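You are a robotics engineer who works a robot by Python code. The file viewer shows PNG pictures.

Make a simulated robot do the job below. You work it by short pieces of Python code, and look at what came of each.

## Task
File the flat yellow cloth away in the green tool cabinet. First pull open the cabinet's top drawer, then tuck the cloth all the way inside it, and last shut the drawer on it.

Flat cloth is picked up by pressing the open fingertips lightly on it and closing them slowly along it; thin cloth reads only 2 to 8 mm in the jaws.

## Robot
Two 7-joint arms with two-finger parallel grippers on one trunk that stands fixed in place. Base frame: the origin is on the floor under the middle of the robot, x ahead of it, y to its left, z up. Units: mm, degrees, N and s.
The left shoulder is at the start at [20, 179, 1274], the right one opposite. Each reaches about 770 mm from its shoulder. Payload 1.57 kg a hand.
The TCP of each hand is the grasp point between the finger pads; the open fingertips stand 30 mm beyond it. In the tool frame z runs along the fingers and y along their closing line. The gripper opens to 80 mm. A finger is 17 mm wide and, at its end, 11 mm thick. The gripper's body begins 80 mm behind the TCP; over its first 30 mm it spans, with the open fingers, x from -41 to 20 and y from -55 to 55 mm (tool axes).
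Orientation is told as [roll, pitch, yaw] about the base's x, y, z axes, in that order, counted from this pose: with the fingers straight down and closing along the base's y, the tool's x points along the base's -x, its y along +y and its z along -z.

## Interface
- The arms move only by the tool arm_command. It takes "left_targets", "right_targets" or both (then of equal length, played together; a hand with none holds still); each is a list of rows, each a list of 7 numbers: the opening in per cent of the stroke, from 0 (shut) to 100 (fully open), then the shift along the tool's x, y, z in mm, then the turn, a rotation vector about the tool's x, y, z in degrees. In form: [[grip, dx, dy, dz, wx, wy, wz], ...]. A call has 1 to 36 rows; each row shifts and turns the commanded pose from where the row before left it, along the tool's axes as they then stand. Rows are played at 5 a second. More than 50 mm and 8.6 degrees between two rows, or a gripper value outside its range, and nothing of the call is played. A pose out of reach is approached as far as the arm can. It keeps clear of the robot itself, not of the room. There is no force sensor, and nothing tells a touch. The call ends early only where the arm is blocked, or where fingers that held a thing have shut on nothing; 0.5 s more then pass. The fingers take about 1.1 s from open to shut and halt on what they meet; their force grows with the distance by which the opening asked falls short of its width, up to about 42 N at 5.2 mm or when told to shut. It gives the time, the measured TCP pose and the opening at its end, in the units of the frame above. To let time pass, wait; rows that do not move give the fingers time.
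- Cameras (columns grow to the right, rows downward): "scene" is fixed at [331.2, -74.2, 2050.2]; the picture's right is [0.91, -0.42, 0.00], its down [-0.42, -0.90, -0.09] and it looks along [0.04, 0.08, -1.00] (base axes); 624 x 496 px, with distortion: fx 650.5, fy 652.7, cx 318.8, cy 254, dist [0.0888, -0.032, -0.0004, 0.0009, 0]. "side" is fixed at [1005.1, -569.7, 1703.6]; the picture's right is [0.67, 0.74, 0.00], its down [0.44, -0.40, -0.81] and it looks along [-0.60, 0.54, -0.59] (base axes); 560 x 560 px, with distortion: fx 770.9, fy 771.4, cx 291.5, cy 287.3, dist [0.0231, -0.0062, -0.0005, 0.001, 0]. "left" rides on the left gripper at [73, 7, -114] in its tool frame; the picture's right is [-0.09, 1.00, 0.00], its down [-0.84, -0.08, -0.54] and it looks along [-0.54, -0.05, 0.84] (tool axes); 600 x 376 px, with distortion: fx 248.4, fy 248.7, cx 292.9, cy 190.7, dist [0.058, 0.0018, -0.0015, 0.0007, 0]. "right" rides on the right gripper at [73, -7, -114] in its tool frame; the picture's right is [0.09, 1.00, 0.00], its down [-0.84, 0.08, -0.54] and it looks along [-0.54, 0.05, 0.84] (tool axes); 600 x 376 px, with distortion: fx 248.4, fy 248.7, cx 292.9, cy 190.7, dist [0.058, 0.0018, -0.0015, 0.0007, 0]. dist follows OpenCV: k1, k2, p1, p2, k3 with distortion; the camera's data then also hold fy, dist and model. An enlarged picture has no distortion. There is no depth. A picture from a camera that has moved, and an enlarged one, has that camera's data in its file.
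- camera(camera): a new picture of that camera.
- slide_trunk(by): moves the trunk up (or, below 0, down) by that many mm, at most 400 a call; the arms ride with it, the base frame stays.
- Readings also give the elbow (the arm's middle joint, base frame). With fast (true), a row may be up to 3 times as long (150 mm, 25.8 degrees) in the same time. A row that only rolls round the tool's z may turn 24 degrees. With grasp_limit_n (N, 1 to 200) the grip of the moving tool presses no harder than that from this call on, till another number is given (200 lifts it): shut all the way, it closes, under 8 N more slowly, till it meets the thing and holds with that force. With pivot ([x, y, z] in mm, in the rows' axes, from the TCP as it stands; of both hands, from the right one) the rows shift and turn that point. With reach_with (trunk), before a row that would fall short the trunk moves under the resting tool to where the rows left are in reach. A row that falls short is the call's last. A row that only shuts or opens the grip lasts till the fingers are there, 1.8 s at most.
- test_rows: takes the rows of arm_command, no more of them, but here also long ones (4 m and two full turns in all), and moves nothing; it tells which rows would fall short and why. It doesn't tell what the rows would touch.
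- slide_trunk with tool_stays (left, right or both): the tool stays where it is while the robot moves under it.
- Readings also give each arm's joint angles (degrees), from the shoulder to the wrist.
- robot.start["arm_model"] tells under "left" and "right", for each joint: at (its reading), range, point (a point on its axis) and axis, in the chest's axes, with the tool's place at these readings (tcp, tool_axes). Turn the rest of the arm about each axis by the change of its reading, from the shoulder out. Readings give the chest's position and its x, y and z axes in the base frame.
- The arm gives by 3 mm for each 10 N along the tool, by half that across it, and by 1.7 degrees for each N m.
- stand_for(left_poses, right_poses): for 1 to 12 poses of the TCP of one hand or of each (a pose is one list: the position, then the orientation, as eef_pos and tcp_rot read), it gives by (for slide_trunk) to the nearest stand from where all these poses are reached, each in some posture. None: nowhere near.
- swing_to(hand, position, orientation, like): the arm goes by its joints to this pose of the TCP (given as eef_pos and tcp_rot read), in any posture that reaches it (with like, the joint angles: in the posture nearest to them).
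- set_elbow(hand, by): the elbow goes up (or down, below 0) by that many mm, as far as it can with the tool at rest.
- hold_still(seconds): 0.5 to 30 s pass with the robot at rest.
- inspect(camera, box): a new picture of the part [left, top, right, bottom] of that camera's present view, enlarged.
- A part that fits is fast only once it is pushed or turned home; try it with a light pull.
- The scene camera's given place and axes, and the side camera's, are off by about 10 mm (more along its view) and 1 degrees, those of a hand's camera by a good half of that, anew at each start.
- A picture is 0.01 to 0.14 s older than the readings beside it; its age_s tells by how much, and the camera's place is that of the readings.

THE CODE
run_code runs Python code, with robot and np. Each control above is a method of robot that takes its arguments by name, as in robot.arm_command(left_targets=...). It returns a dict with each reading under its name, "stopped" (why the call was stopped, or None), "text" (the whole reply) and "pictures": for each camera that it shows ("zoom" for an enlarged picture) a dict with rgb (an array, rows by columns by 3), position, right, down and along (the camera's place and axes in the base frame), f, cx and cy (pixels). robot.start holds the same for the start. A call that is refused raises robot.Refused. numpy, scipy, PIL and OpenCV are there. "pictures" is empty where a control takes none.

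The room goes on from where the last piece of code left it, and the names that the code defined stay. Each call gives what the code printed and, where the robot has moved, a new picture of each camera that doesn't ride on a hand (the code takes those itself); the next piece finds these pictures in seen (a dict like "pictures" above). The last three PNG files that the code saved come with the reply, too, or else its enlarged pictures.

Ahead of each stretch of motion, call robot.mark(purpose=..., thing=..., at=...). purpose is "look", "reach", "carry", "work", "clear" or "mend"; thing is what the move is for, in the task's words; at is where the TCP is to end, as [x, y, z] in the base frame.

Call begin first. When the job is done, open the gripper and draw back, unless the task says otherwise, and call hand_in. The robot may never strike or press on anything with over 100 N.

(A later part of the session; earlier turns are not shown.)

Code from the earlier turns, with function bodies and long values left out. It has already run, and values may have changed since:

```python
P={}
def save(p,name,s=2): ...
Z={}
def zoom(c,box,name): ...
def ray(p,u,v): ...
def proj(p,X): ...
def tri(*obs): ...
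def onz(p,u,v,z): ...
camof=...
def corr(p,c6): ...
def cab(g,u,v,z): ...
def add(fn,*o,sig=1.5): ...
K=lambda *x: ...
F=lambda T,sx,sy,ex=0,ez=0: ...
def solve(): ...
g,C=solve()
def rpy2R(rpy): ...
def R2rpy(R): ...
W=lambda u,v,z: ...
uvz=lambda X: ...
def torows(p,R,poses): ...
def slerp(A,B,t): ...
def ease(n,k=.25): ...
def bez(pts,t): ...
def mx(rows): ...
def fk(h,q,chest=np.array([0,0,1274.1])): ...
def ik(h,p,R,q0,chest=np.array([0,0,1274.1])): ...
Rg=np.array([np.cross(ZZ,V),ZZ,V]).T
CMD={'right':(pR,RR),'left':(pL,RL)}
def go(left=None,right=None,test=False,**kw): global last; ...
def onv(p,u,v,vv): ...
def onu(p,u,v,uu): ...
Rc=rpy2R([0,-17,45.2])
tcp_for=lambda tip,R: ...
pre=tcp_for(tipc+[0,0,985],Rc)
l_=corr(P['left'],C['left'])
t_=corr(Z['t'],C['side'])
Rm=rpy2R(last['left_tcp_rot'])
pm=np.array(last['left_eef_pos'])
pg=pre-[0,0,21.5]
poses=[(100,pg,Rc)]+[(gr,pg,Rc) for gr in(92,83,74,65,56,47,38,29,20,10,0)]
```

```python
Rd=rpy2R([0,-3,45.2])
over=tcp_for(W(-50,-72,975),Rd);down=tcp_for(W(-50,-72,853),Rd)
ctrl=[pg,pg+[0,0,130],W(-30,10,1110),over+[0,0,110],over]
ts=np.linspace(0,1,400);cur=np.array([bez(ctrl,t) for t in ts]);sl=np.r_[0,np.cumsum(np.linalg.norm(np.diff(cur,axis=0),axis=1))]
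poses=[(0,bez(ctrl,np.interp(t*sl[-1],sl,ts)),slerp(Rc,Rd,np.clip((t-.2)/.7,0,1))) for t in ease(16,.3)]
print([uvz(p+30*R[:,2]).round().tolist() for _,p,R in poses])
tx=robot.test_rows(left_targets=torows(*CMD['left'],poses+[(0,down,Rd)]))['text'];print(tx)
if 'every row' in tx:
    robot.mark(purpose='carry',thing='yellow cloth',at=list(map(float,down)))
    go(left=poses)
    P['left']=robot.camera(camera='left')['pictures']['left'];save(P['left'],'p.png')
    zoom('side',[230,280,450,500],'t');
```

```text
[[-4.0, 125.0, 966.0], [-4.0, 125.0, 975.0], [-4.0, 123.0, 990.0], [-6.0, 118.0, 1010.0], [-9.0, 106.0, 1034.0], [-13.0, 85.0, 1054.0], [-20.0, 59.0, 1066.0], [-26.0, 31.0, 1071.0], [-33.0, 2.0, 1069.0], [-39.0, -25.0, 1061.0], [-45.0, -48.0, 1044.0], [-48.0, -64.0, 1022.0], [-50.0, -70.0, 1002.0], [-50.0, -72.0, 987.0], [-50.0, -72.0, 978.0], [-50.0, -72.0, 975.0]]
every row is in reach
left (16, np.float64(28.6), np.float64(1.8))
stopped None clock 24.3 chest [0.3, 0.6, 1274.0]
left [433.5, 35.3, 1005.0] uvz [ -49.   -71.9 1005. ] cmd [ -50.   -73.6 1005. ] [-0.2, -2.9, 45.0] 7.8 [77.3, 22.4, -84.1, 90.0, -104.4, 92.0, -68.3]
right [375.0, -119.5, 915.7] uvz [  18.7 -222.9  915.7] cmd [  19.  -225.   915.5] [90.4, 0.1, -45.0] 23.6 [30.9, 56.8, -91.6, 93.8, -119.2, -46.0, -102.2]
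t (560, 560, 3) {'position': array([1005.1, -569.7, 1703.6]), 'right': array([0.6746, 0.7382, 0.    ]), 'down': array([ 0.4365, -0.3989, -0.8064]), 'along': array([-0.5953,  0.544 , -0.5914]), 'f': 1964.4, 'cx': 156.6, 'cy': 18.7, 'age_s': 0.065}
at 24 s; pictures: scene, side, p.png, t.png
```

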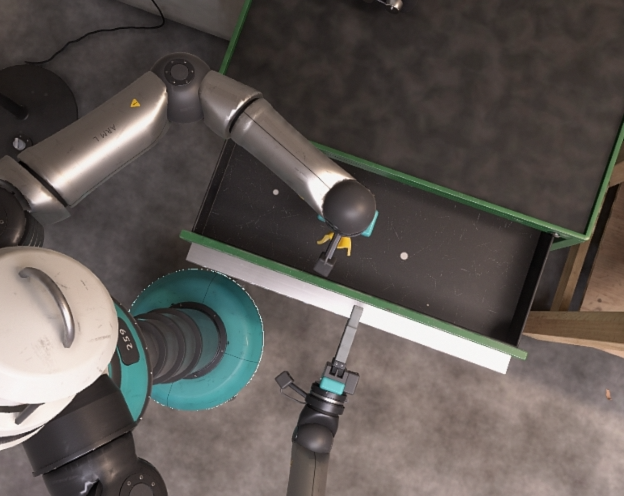

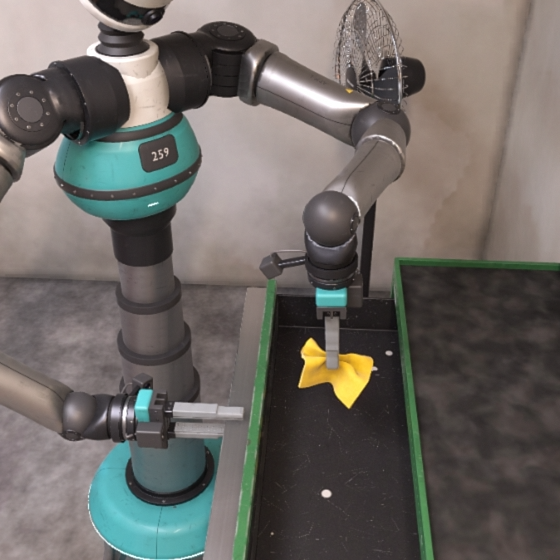

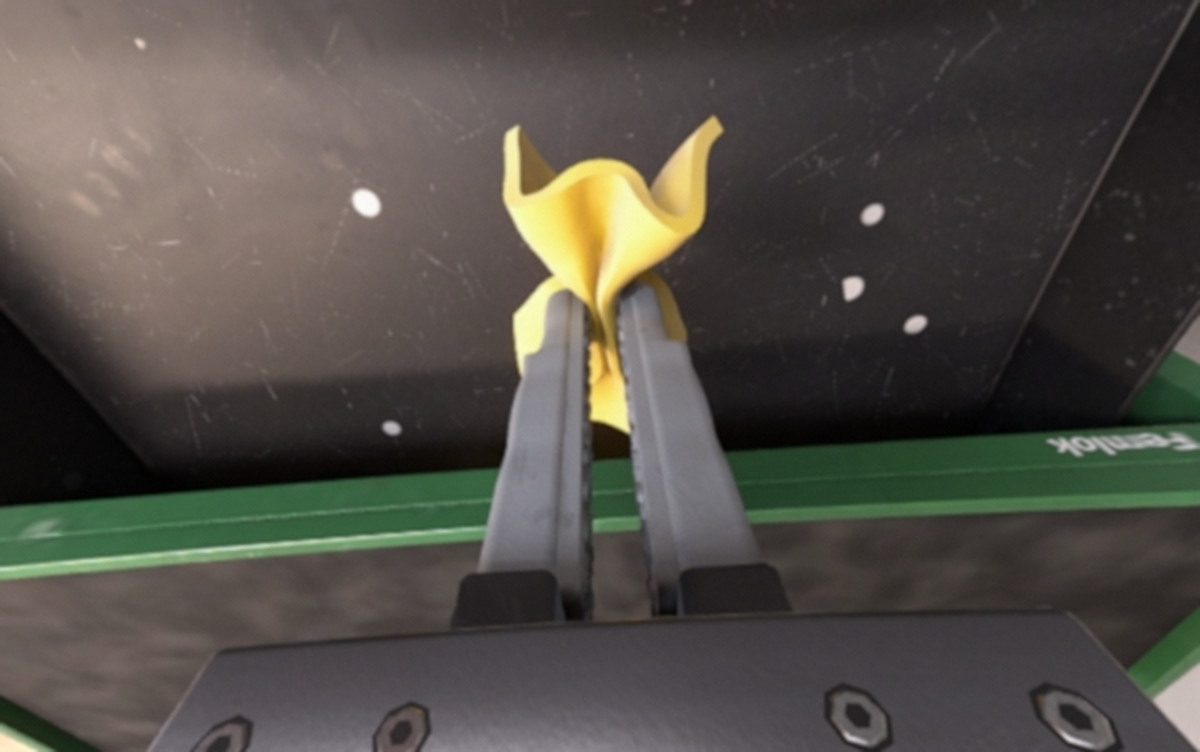

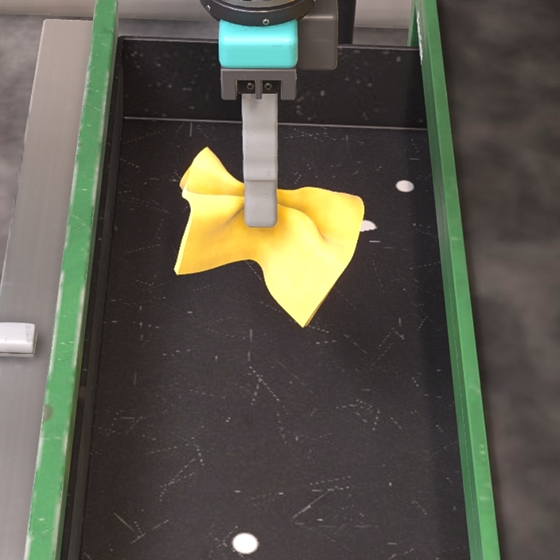

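```python
down=tcp_for(W(-50,-72,848),Rd)
robot.mark(purpose='carry',thing='yellow cloth',at=list(map(float,down)))
r=go(left=[(0,over+(down-over)*t,Rd) for t in ease(9,.35)])
upL=W(-120,-70,1120)
if not r['stopped']:
    robot.mark(purpose='clear',thing='yellow cloth',at=list(map(float,upL)))
    go(left=[(80,down,Rd)])
P['left']=robot.camera(camera='left')['pictures']['left'];save(P['left'],'p.png')
zoom('side',[230,300,450,520],'t');
```

```text
left (9, np.float64(21.7), np.float64(0.0))
stopped None clock 26.5 chest [0.2, 0.6, 1274.0]
left [432.3, 36.0, 878.6] uvz [-50.4 -72.3 878.6] cmd [-50.  -73.6 878. ] [-0.1, -2.9, 45.0] 7.8 [65.8, 18.5, -91.0, 77.9, -113.9, 77.9, -72.4]
right [373.9, -119.6, 916.4] uvz [  17.9 -223.8  916.4] cmd [  19.  -225.   915.5] [90.4, 0.1, -45.0] 23.6 [30.9, 56.8, -91.6, 93.8, -119.2, -45.9, -102.2]
left (1, np.float64(0.0), np.float64(0.0))
stopped None clock 27.7 chest [0.2, 0.6, 1274.0]
left [432.0, 35.8, 878.6] uvz [-50.5 -72.6 878.6] cmd [-50.  -73.6 878. ] [-0.1, -2.9, 45.2] 64.0 [65.8, 18.5, -91.0, 78.1, -114.0, 77.9, -72.0]
right [373.9, -119.6, 916.4] uvz [  17.9 -223.8  916.4] cmd [  19.  -225.   915.5] [90.4, 0.1, -45.0] 23.7 [30.9, 56.8, -91.5, 93.8, -119.1, -45.9, -102.2]
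t (560, 560, 3) {'position': array([1005.1, -569.7, 1703.6]), 'right': array([0.6746, 0.7382, 0.    ]), 'down': array([ 0.4365, -0.3989, -0.8064]), 'along': array([-0.5953,  0.544 , -0.5914]), 'f': 1964.4, 'cx': 156.6, 'cy': -32.1, 'age_s': 0.089}
at 28 s; pictures: scene, side, p.png, t.png
```

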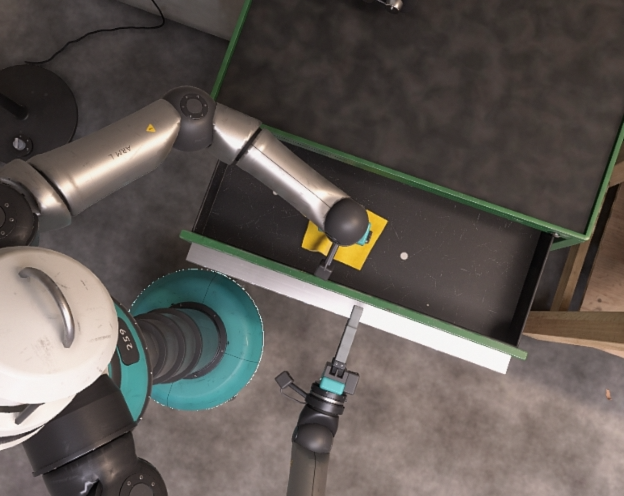

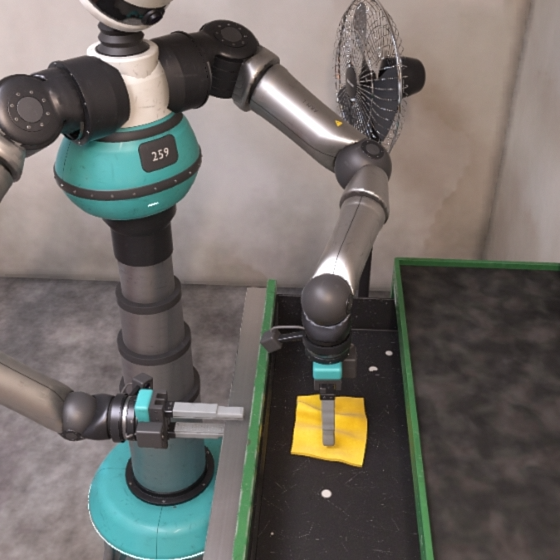

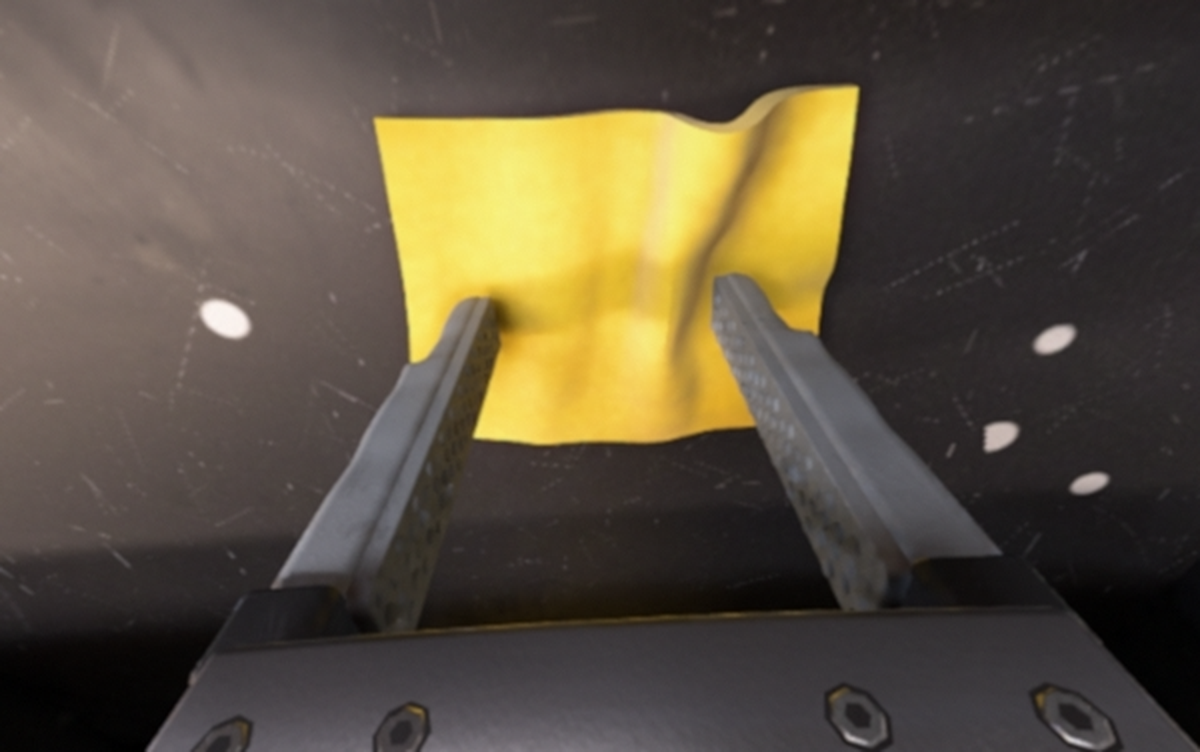

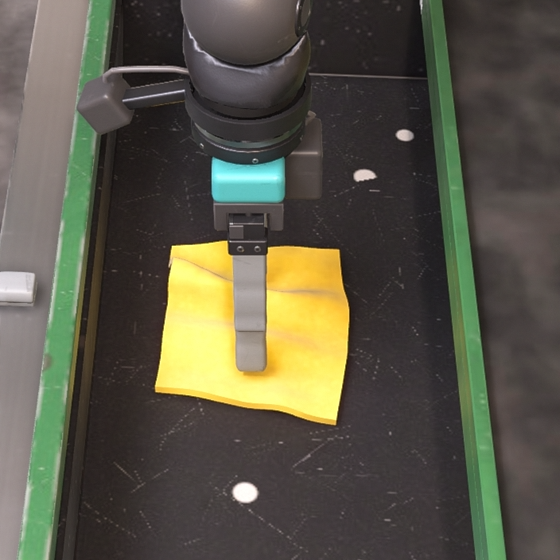

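```python
upL=W(-110,-40,1100)
robot.mark(purpose='clear',thing='yellow cloth',at=list(map(float,upL)))
poses=[(min(100,80+50*t),bez([down,down+[0,0,170],upL],t),Rd) for t in ease(10,.3)]
tx=robot.test_rows(left_targets=torows(*CMD['left'],poses))['text'];print(tx)
if 'every row' in tx: go(left=poses)
zoom('side',[230,300,450,520],'t');
```

```text
every row is in reach
left (10, np.float64(39.3), np.float64(0.0))
stopped None clock 30.2 chest [-0.8, -0.3, 1272.9]
left [414.4, 101.9, 1101.1] uvz [-109.5  -38.2 1101.1] cmd [-110.  -40. 1100.] [-0.2, -3.0, 45.2] 78.0 [87.9, 35.7, -80.1, 102.2, -92.7, 99.7, -68.9]
right [373.9, -119.7, 916.4] uvz [  18.  -223.9  916.4] cmd [  19.  -225.   915.5] [90.4, 0.0, -45.0] 23.7 [31.0, 57.0, -91.5, 94.1, -119.2, -45.9, -102.2]
t (560, 560, 3) {'position': array([1005.1, -569.7, 1703.6]), 'right': array([0.6746, 0.7382, 0.    ]), 'down': array([ 0.4365, -0.3989, -0.8064]), 'along': array([-0.5953,  0.544 , -0.5914]), 'f': 1964.4, 'cx': 156.6, 'cy': -32.1, 'age_s': 0.07}
at 30 s; pictures: scene, side, t.png
```

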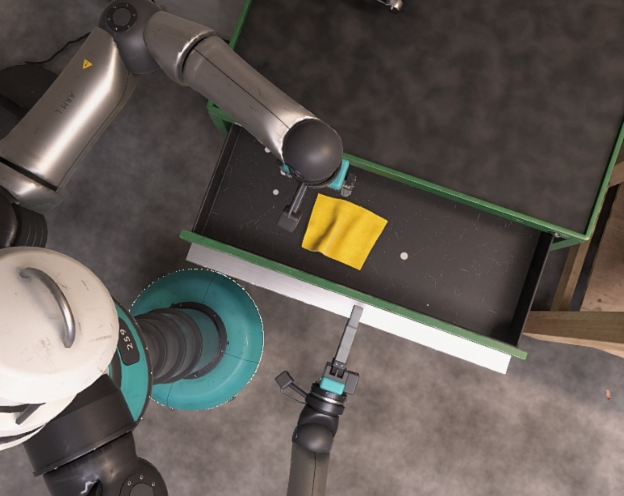

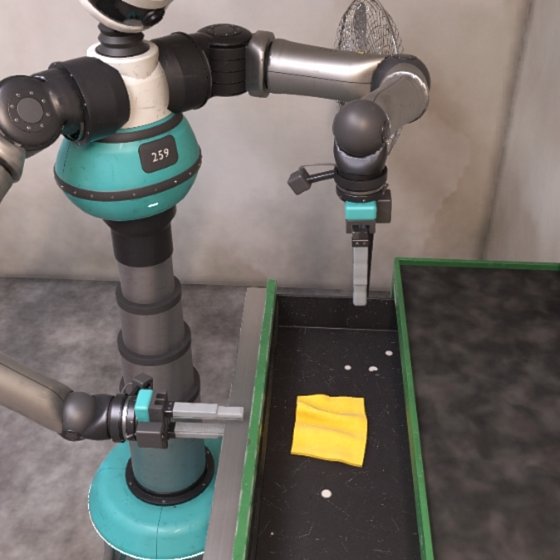

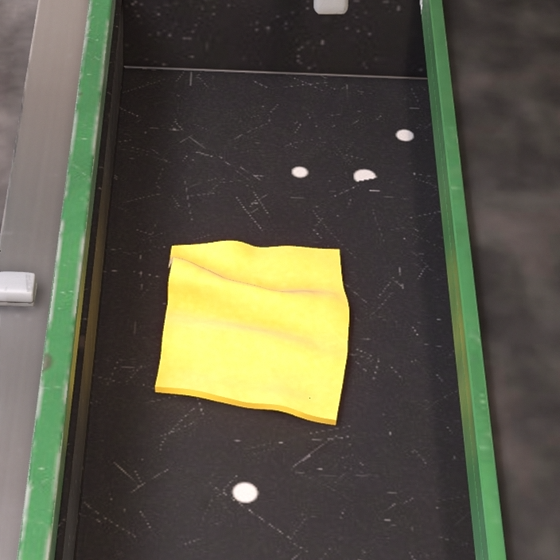

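```python
robot.mark(purpose='work',thing='top drawer',at=list(map(float,W(19,-4,915.5))))
poses=[(0,W(19,-225+220*t,915.5),Rg) for t in ease(16,.3)]+[(0,W(19,-2,915.5),Rg)]
go(right=poses)
zoom('side',[310,380,430,480],'r')
a2=zoom('scene',[195,80,295,180],'a2');b2=zoom('scene',[500,190,610,300],'b2')
```

```text
right (17, np.float64(19.6), np.float64(0.0))
stopped None clock 33.8 chest [-1.0, -0.6, 1272.9]
left [414.4, 101.4, 1101.1] uvz [-109.2  -38.5 1101.1] cmd [-110.  -40. 1100.] [-0.3, -3.0, 45.2] 78.0 [87.9, 35.7, -80.1, 102.2, -92.8, 99.7, -68.9]
right [530.3, 36.0, 914.4] uvz [ 19.1  -3.2 914.4] cmd [ 19.   -2.  915.5] [90.3, 0.0, -45.0] 23.7 [44.8, 21.2, -89.1, 59.6, -117.2, -33.5, -94.2]
r (560, 560, 3) {'position': array([1005.1, -569.7, 1703.6]), 'right': array([0.6746, 0.7382, 0.    ]), 'down': array([ 0.4365, -0.3989, -0.8064]), 'along': array([-0.5953,  0.544 , -0.5914]), 'f': 3601.3, 'cx': -86.1, 'cy': -385.4, 'age_s': 0.084}
a2 (497, 624, 3) {'position': array([ 331.2,  -74.2, 2050.2]), 'right': array([ 0.9062, -0.4228,  0.    ]), 'down': array([-0.421 , -0.9026, -0.09  ]), 'along': array([ 0.0381,  0.0816, -0.9959]), 'f': 3267.8, 'cx': 681.1, 'cy': 865.4, 'age_s': 0.093}
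b2 (497, 624, 3) {'position': array([ 331.2,  -74.2, 2050.2]), 'right': array([ 0.9062, -0.4228,  0.    ]), 'down': array([-0.421 , -0.9026, -0.09  ]), 'along': array([ 0.0381,  0.0816, -0.9959]), 'f': 2970.3, 'cx': -752.0, 'cy': 288.8, 'age_s': 0.093}
at 34 s; pictures: scene, side, r.png, a2.png, b2.png
```

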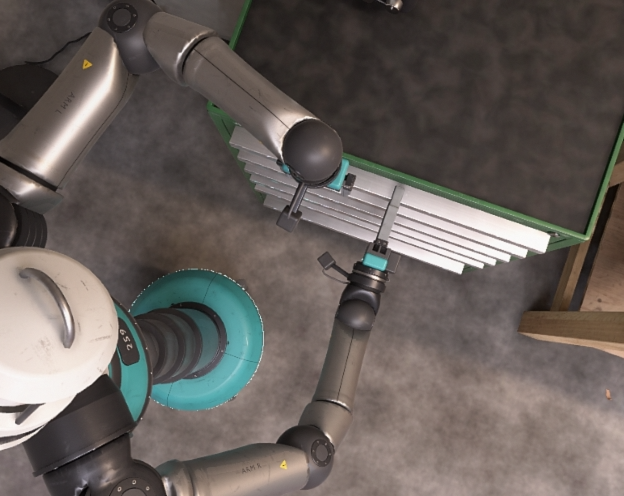

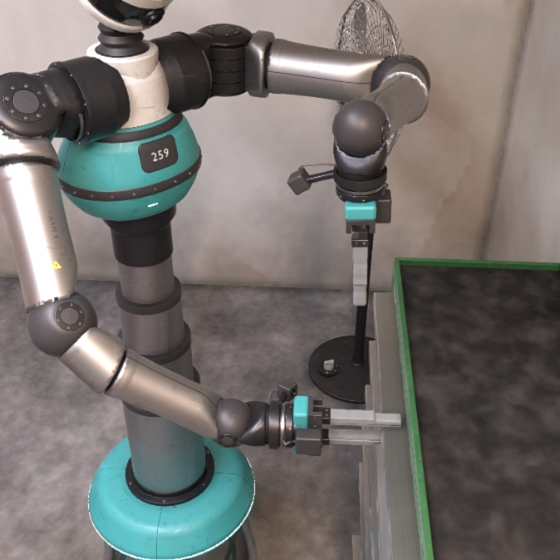

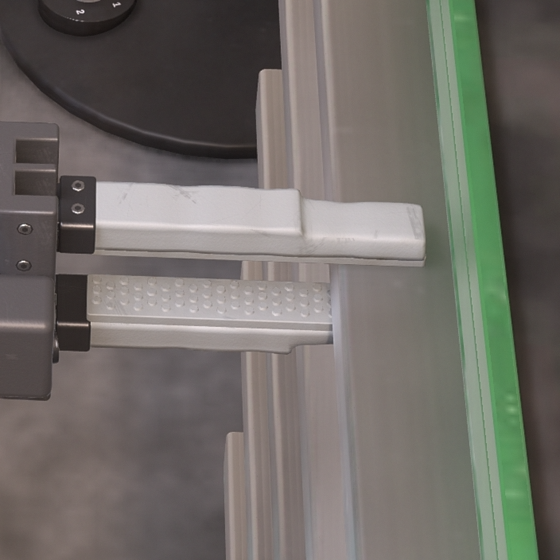

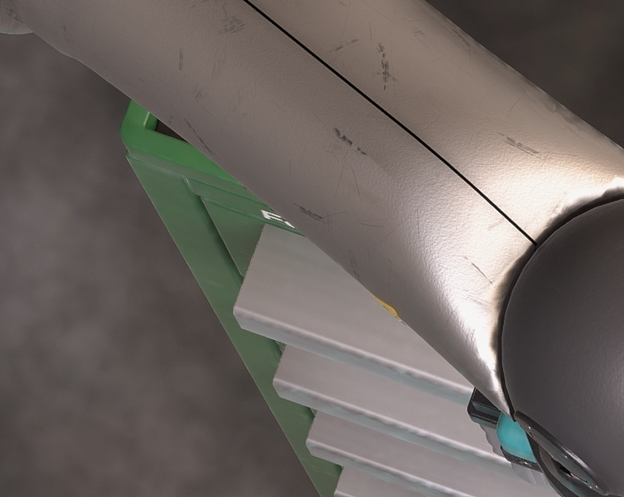

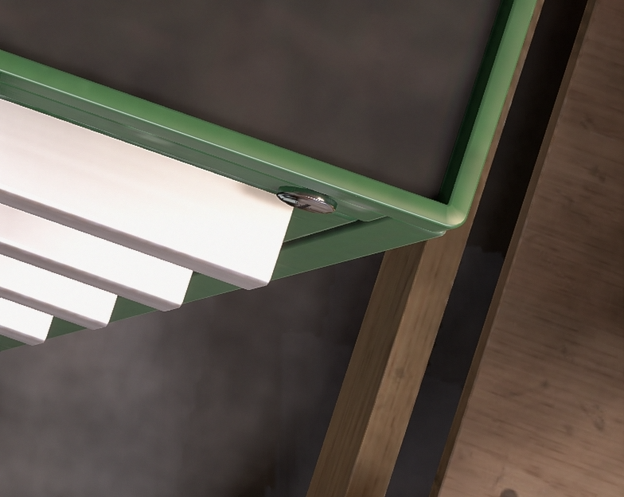

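```python
end=W(19,-150,950)
robot.mark(purpose='clear',thing='top drawer',at=list(map(float,end)))
p0=W(19,-2,915.5)
poses=[(70,p0,Rg)]+[(70+30*np.clip((t-.2)/.6,0,1),bez([p0,W(19,-90,915.5),W(19,-120,915.5),end],t),Rg) for t in ease(8,.35)]
go(right=poses)
zoom('side',[340,245,440,345],'d2');zoom('scene',[500,190,610,300],'b2')
P['right']=robot.camera(camera='right')['pictures']['right'];save(P['right'],'p.png')
```

```text
right (9, np.float64(33.5), np.float64(0.0))
stopped None clock 36.4 chest [-0.8, -0.4, 1273.1]
left [412.8, 101.7, 1100.0] uvz [-110.5  -39.5 1100. ] cmd [-110.  -40. 1100.] [-0.3, -3.0, 45.2] 78.0 [87.8, 35.7, -80.1, 102.2, -92.8, 99.6, -68.9]
right [426.8, -67.7, 950.8] uvz [  18.9 -149.7  950.8] cmd [  19. -150.  950.] [90.0, 0.2, -44.9] 80.0 [35.4, 50.9, -85.7, 96.4, -111.2, -33.6, -107.9]
d2 (560, 560, 3) {'position': array([1005.1, -569.7, 1703.6]), 'right': array([0.6746, 0.7382, 0.    ]), 'down': array([ 0.4365, -0.3989, -0.8064]), 'along': array([-0.5953,  0.544 , -0.5914]), 'f': 4321.6, 'cx': -271.8, 'cy': 236.9, 'age_s': 0.082}
b2 (497, 624, 3) {'position': array([ 331.2,  -74.2, 2050.2]), 'right': array([ 0.9062, -0.4228,  0.    ]), 'down': array([-0.421 , -0.9026, -0.09  ]), 'along': array([ 0.0381,  0.0816, -0.9959]), 'f': 2970.3, 'cx': -752.0, 'cy': 288.8, 'age_s': 0.091}
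at 36 s; pictures: scene, side, d2.png, b2.png, p.png
```

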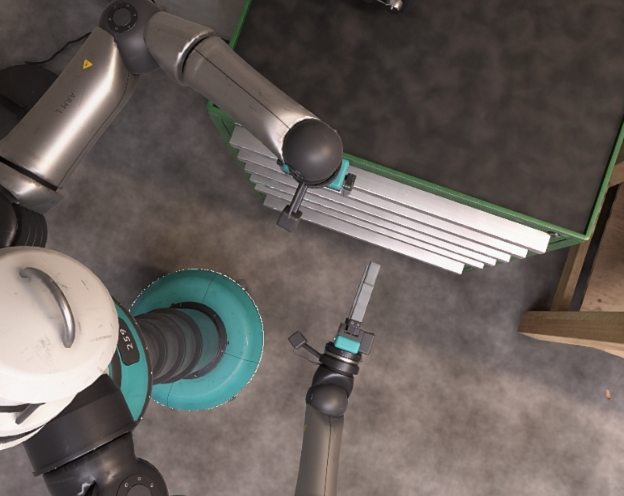

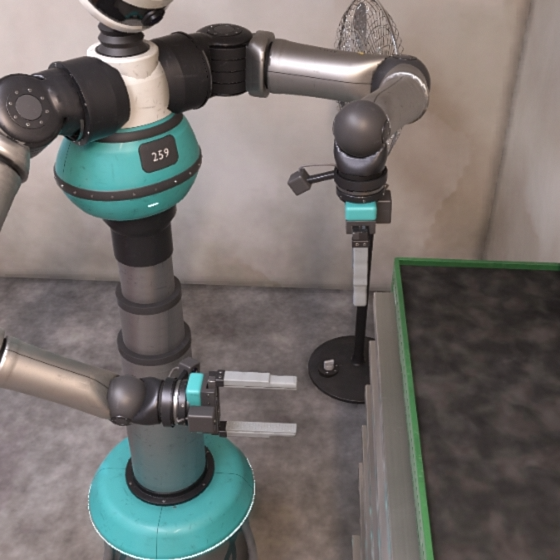

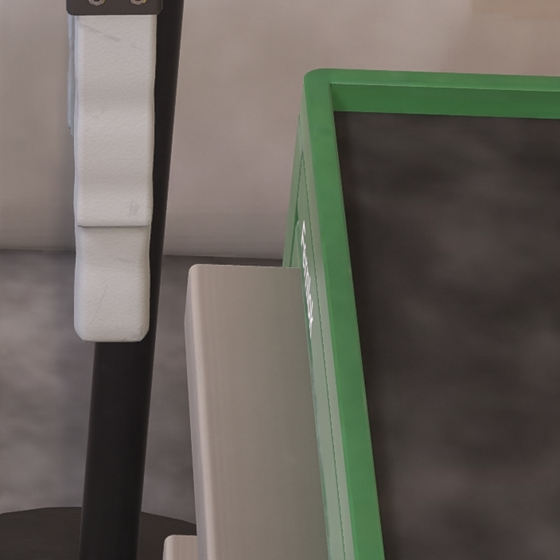

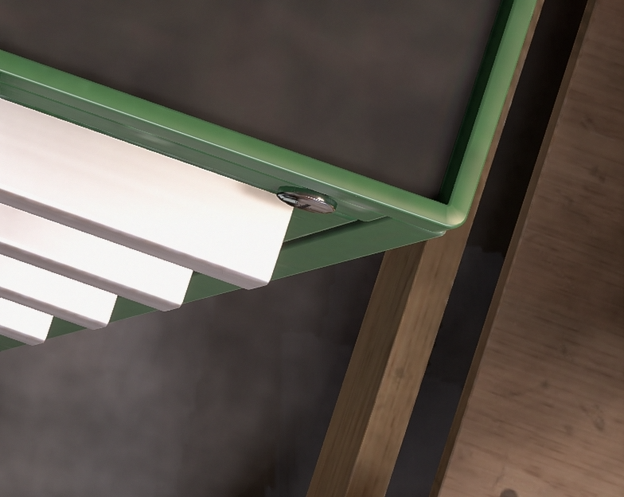

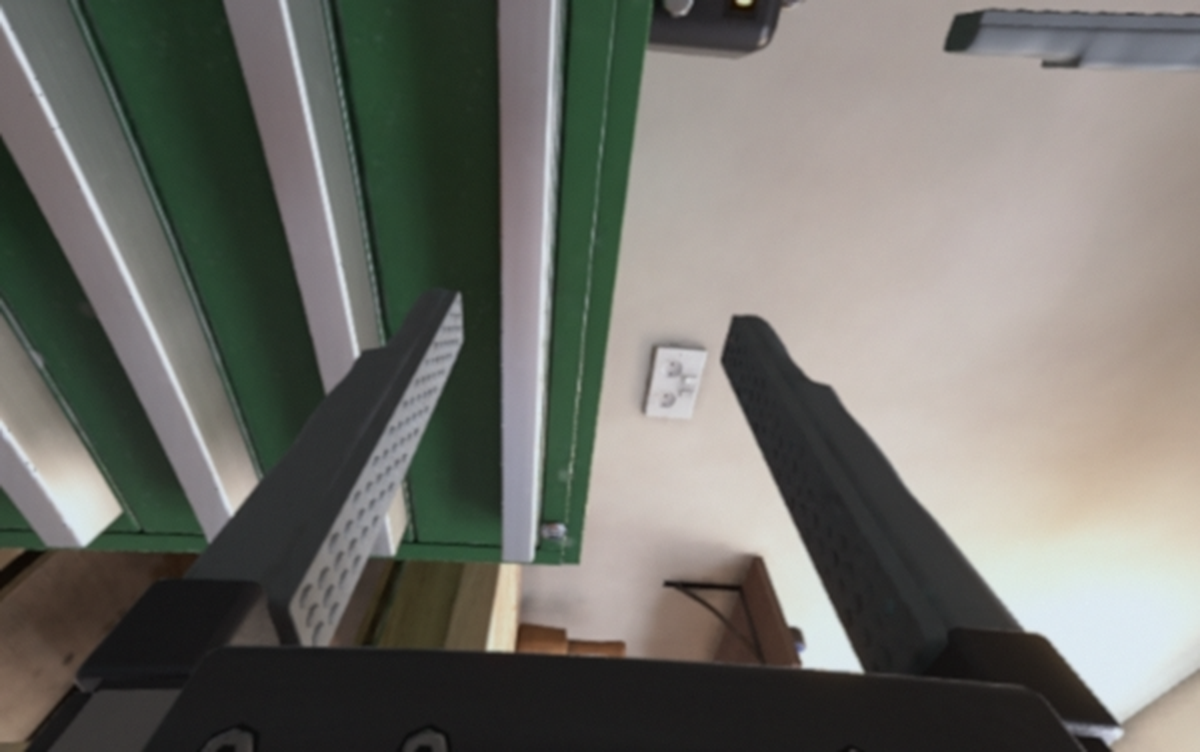

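Request:
hand_in()

```text
Handed in.
```

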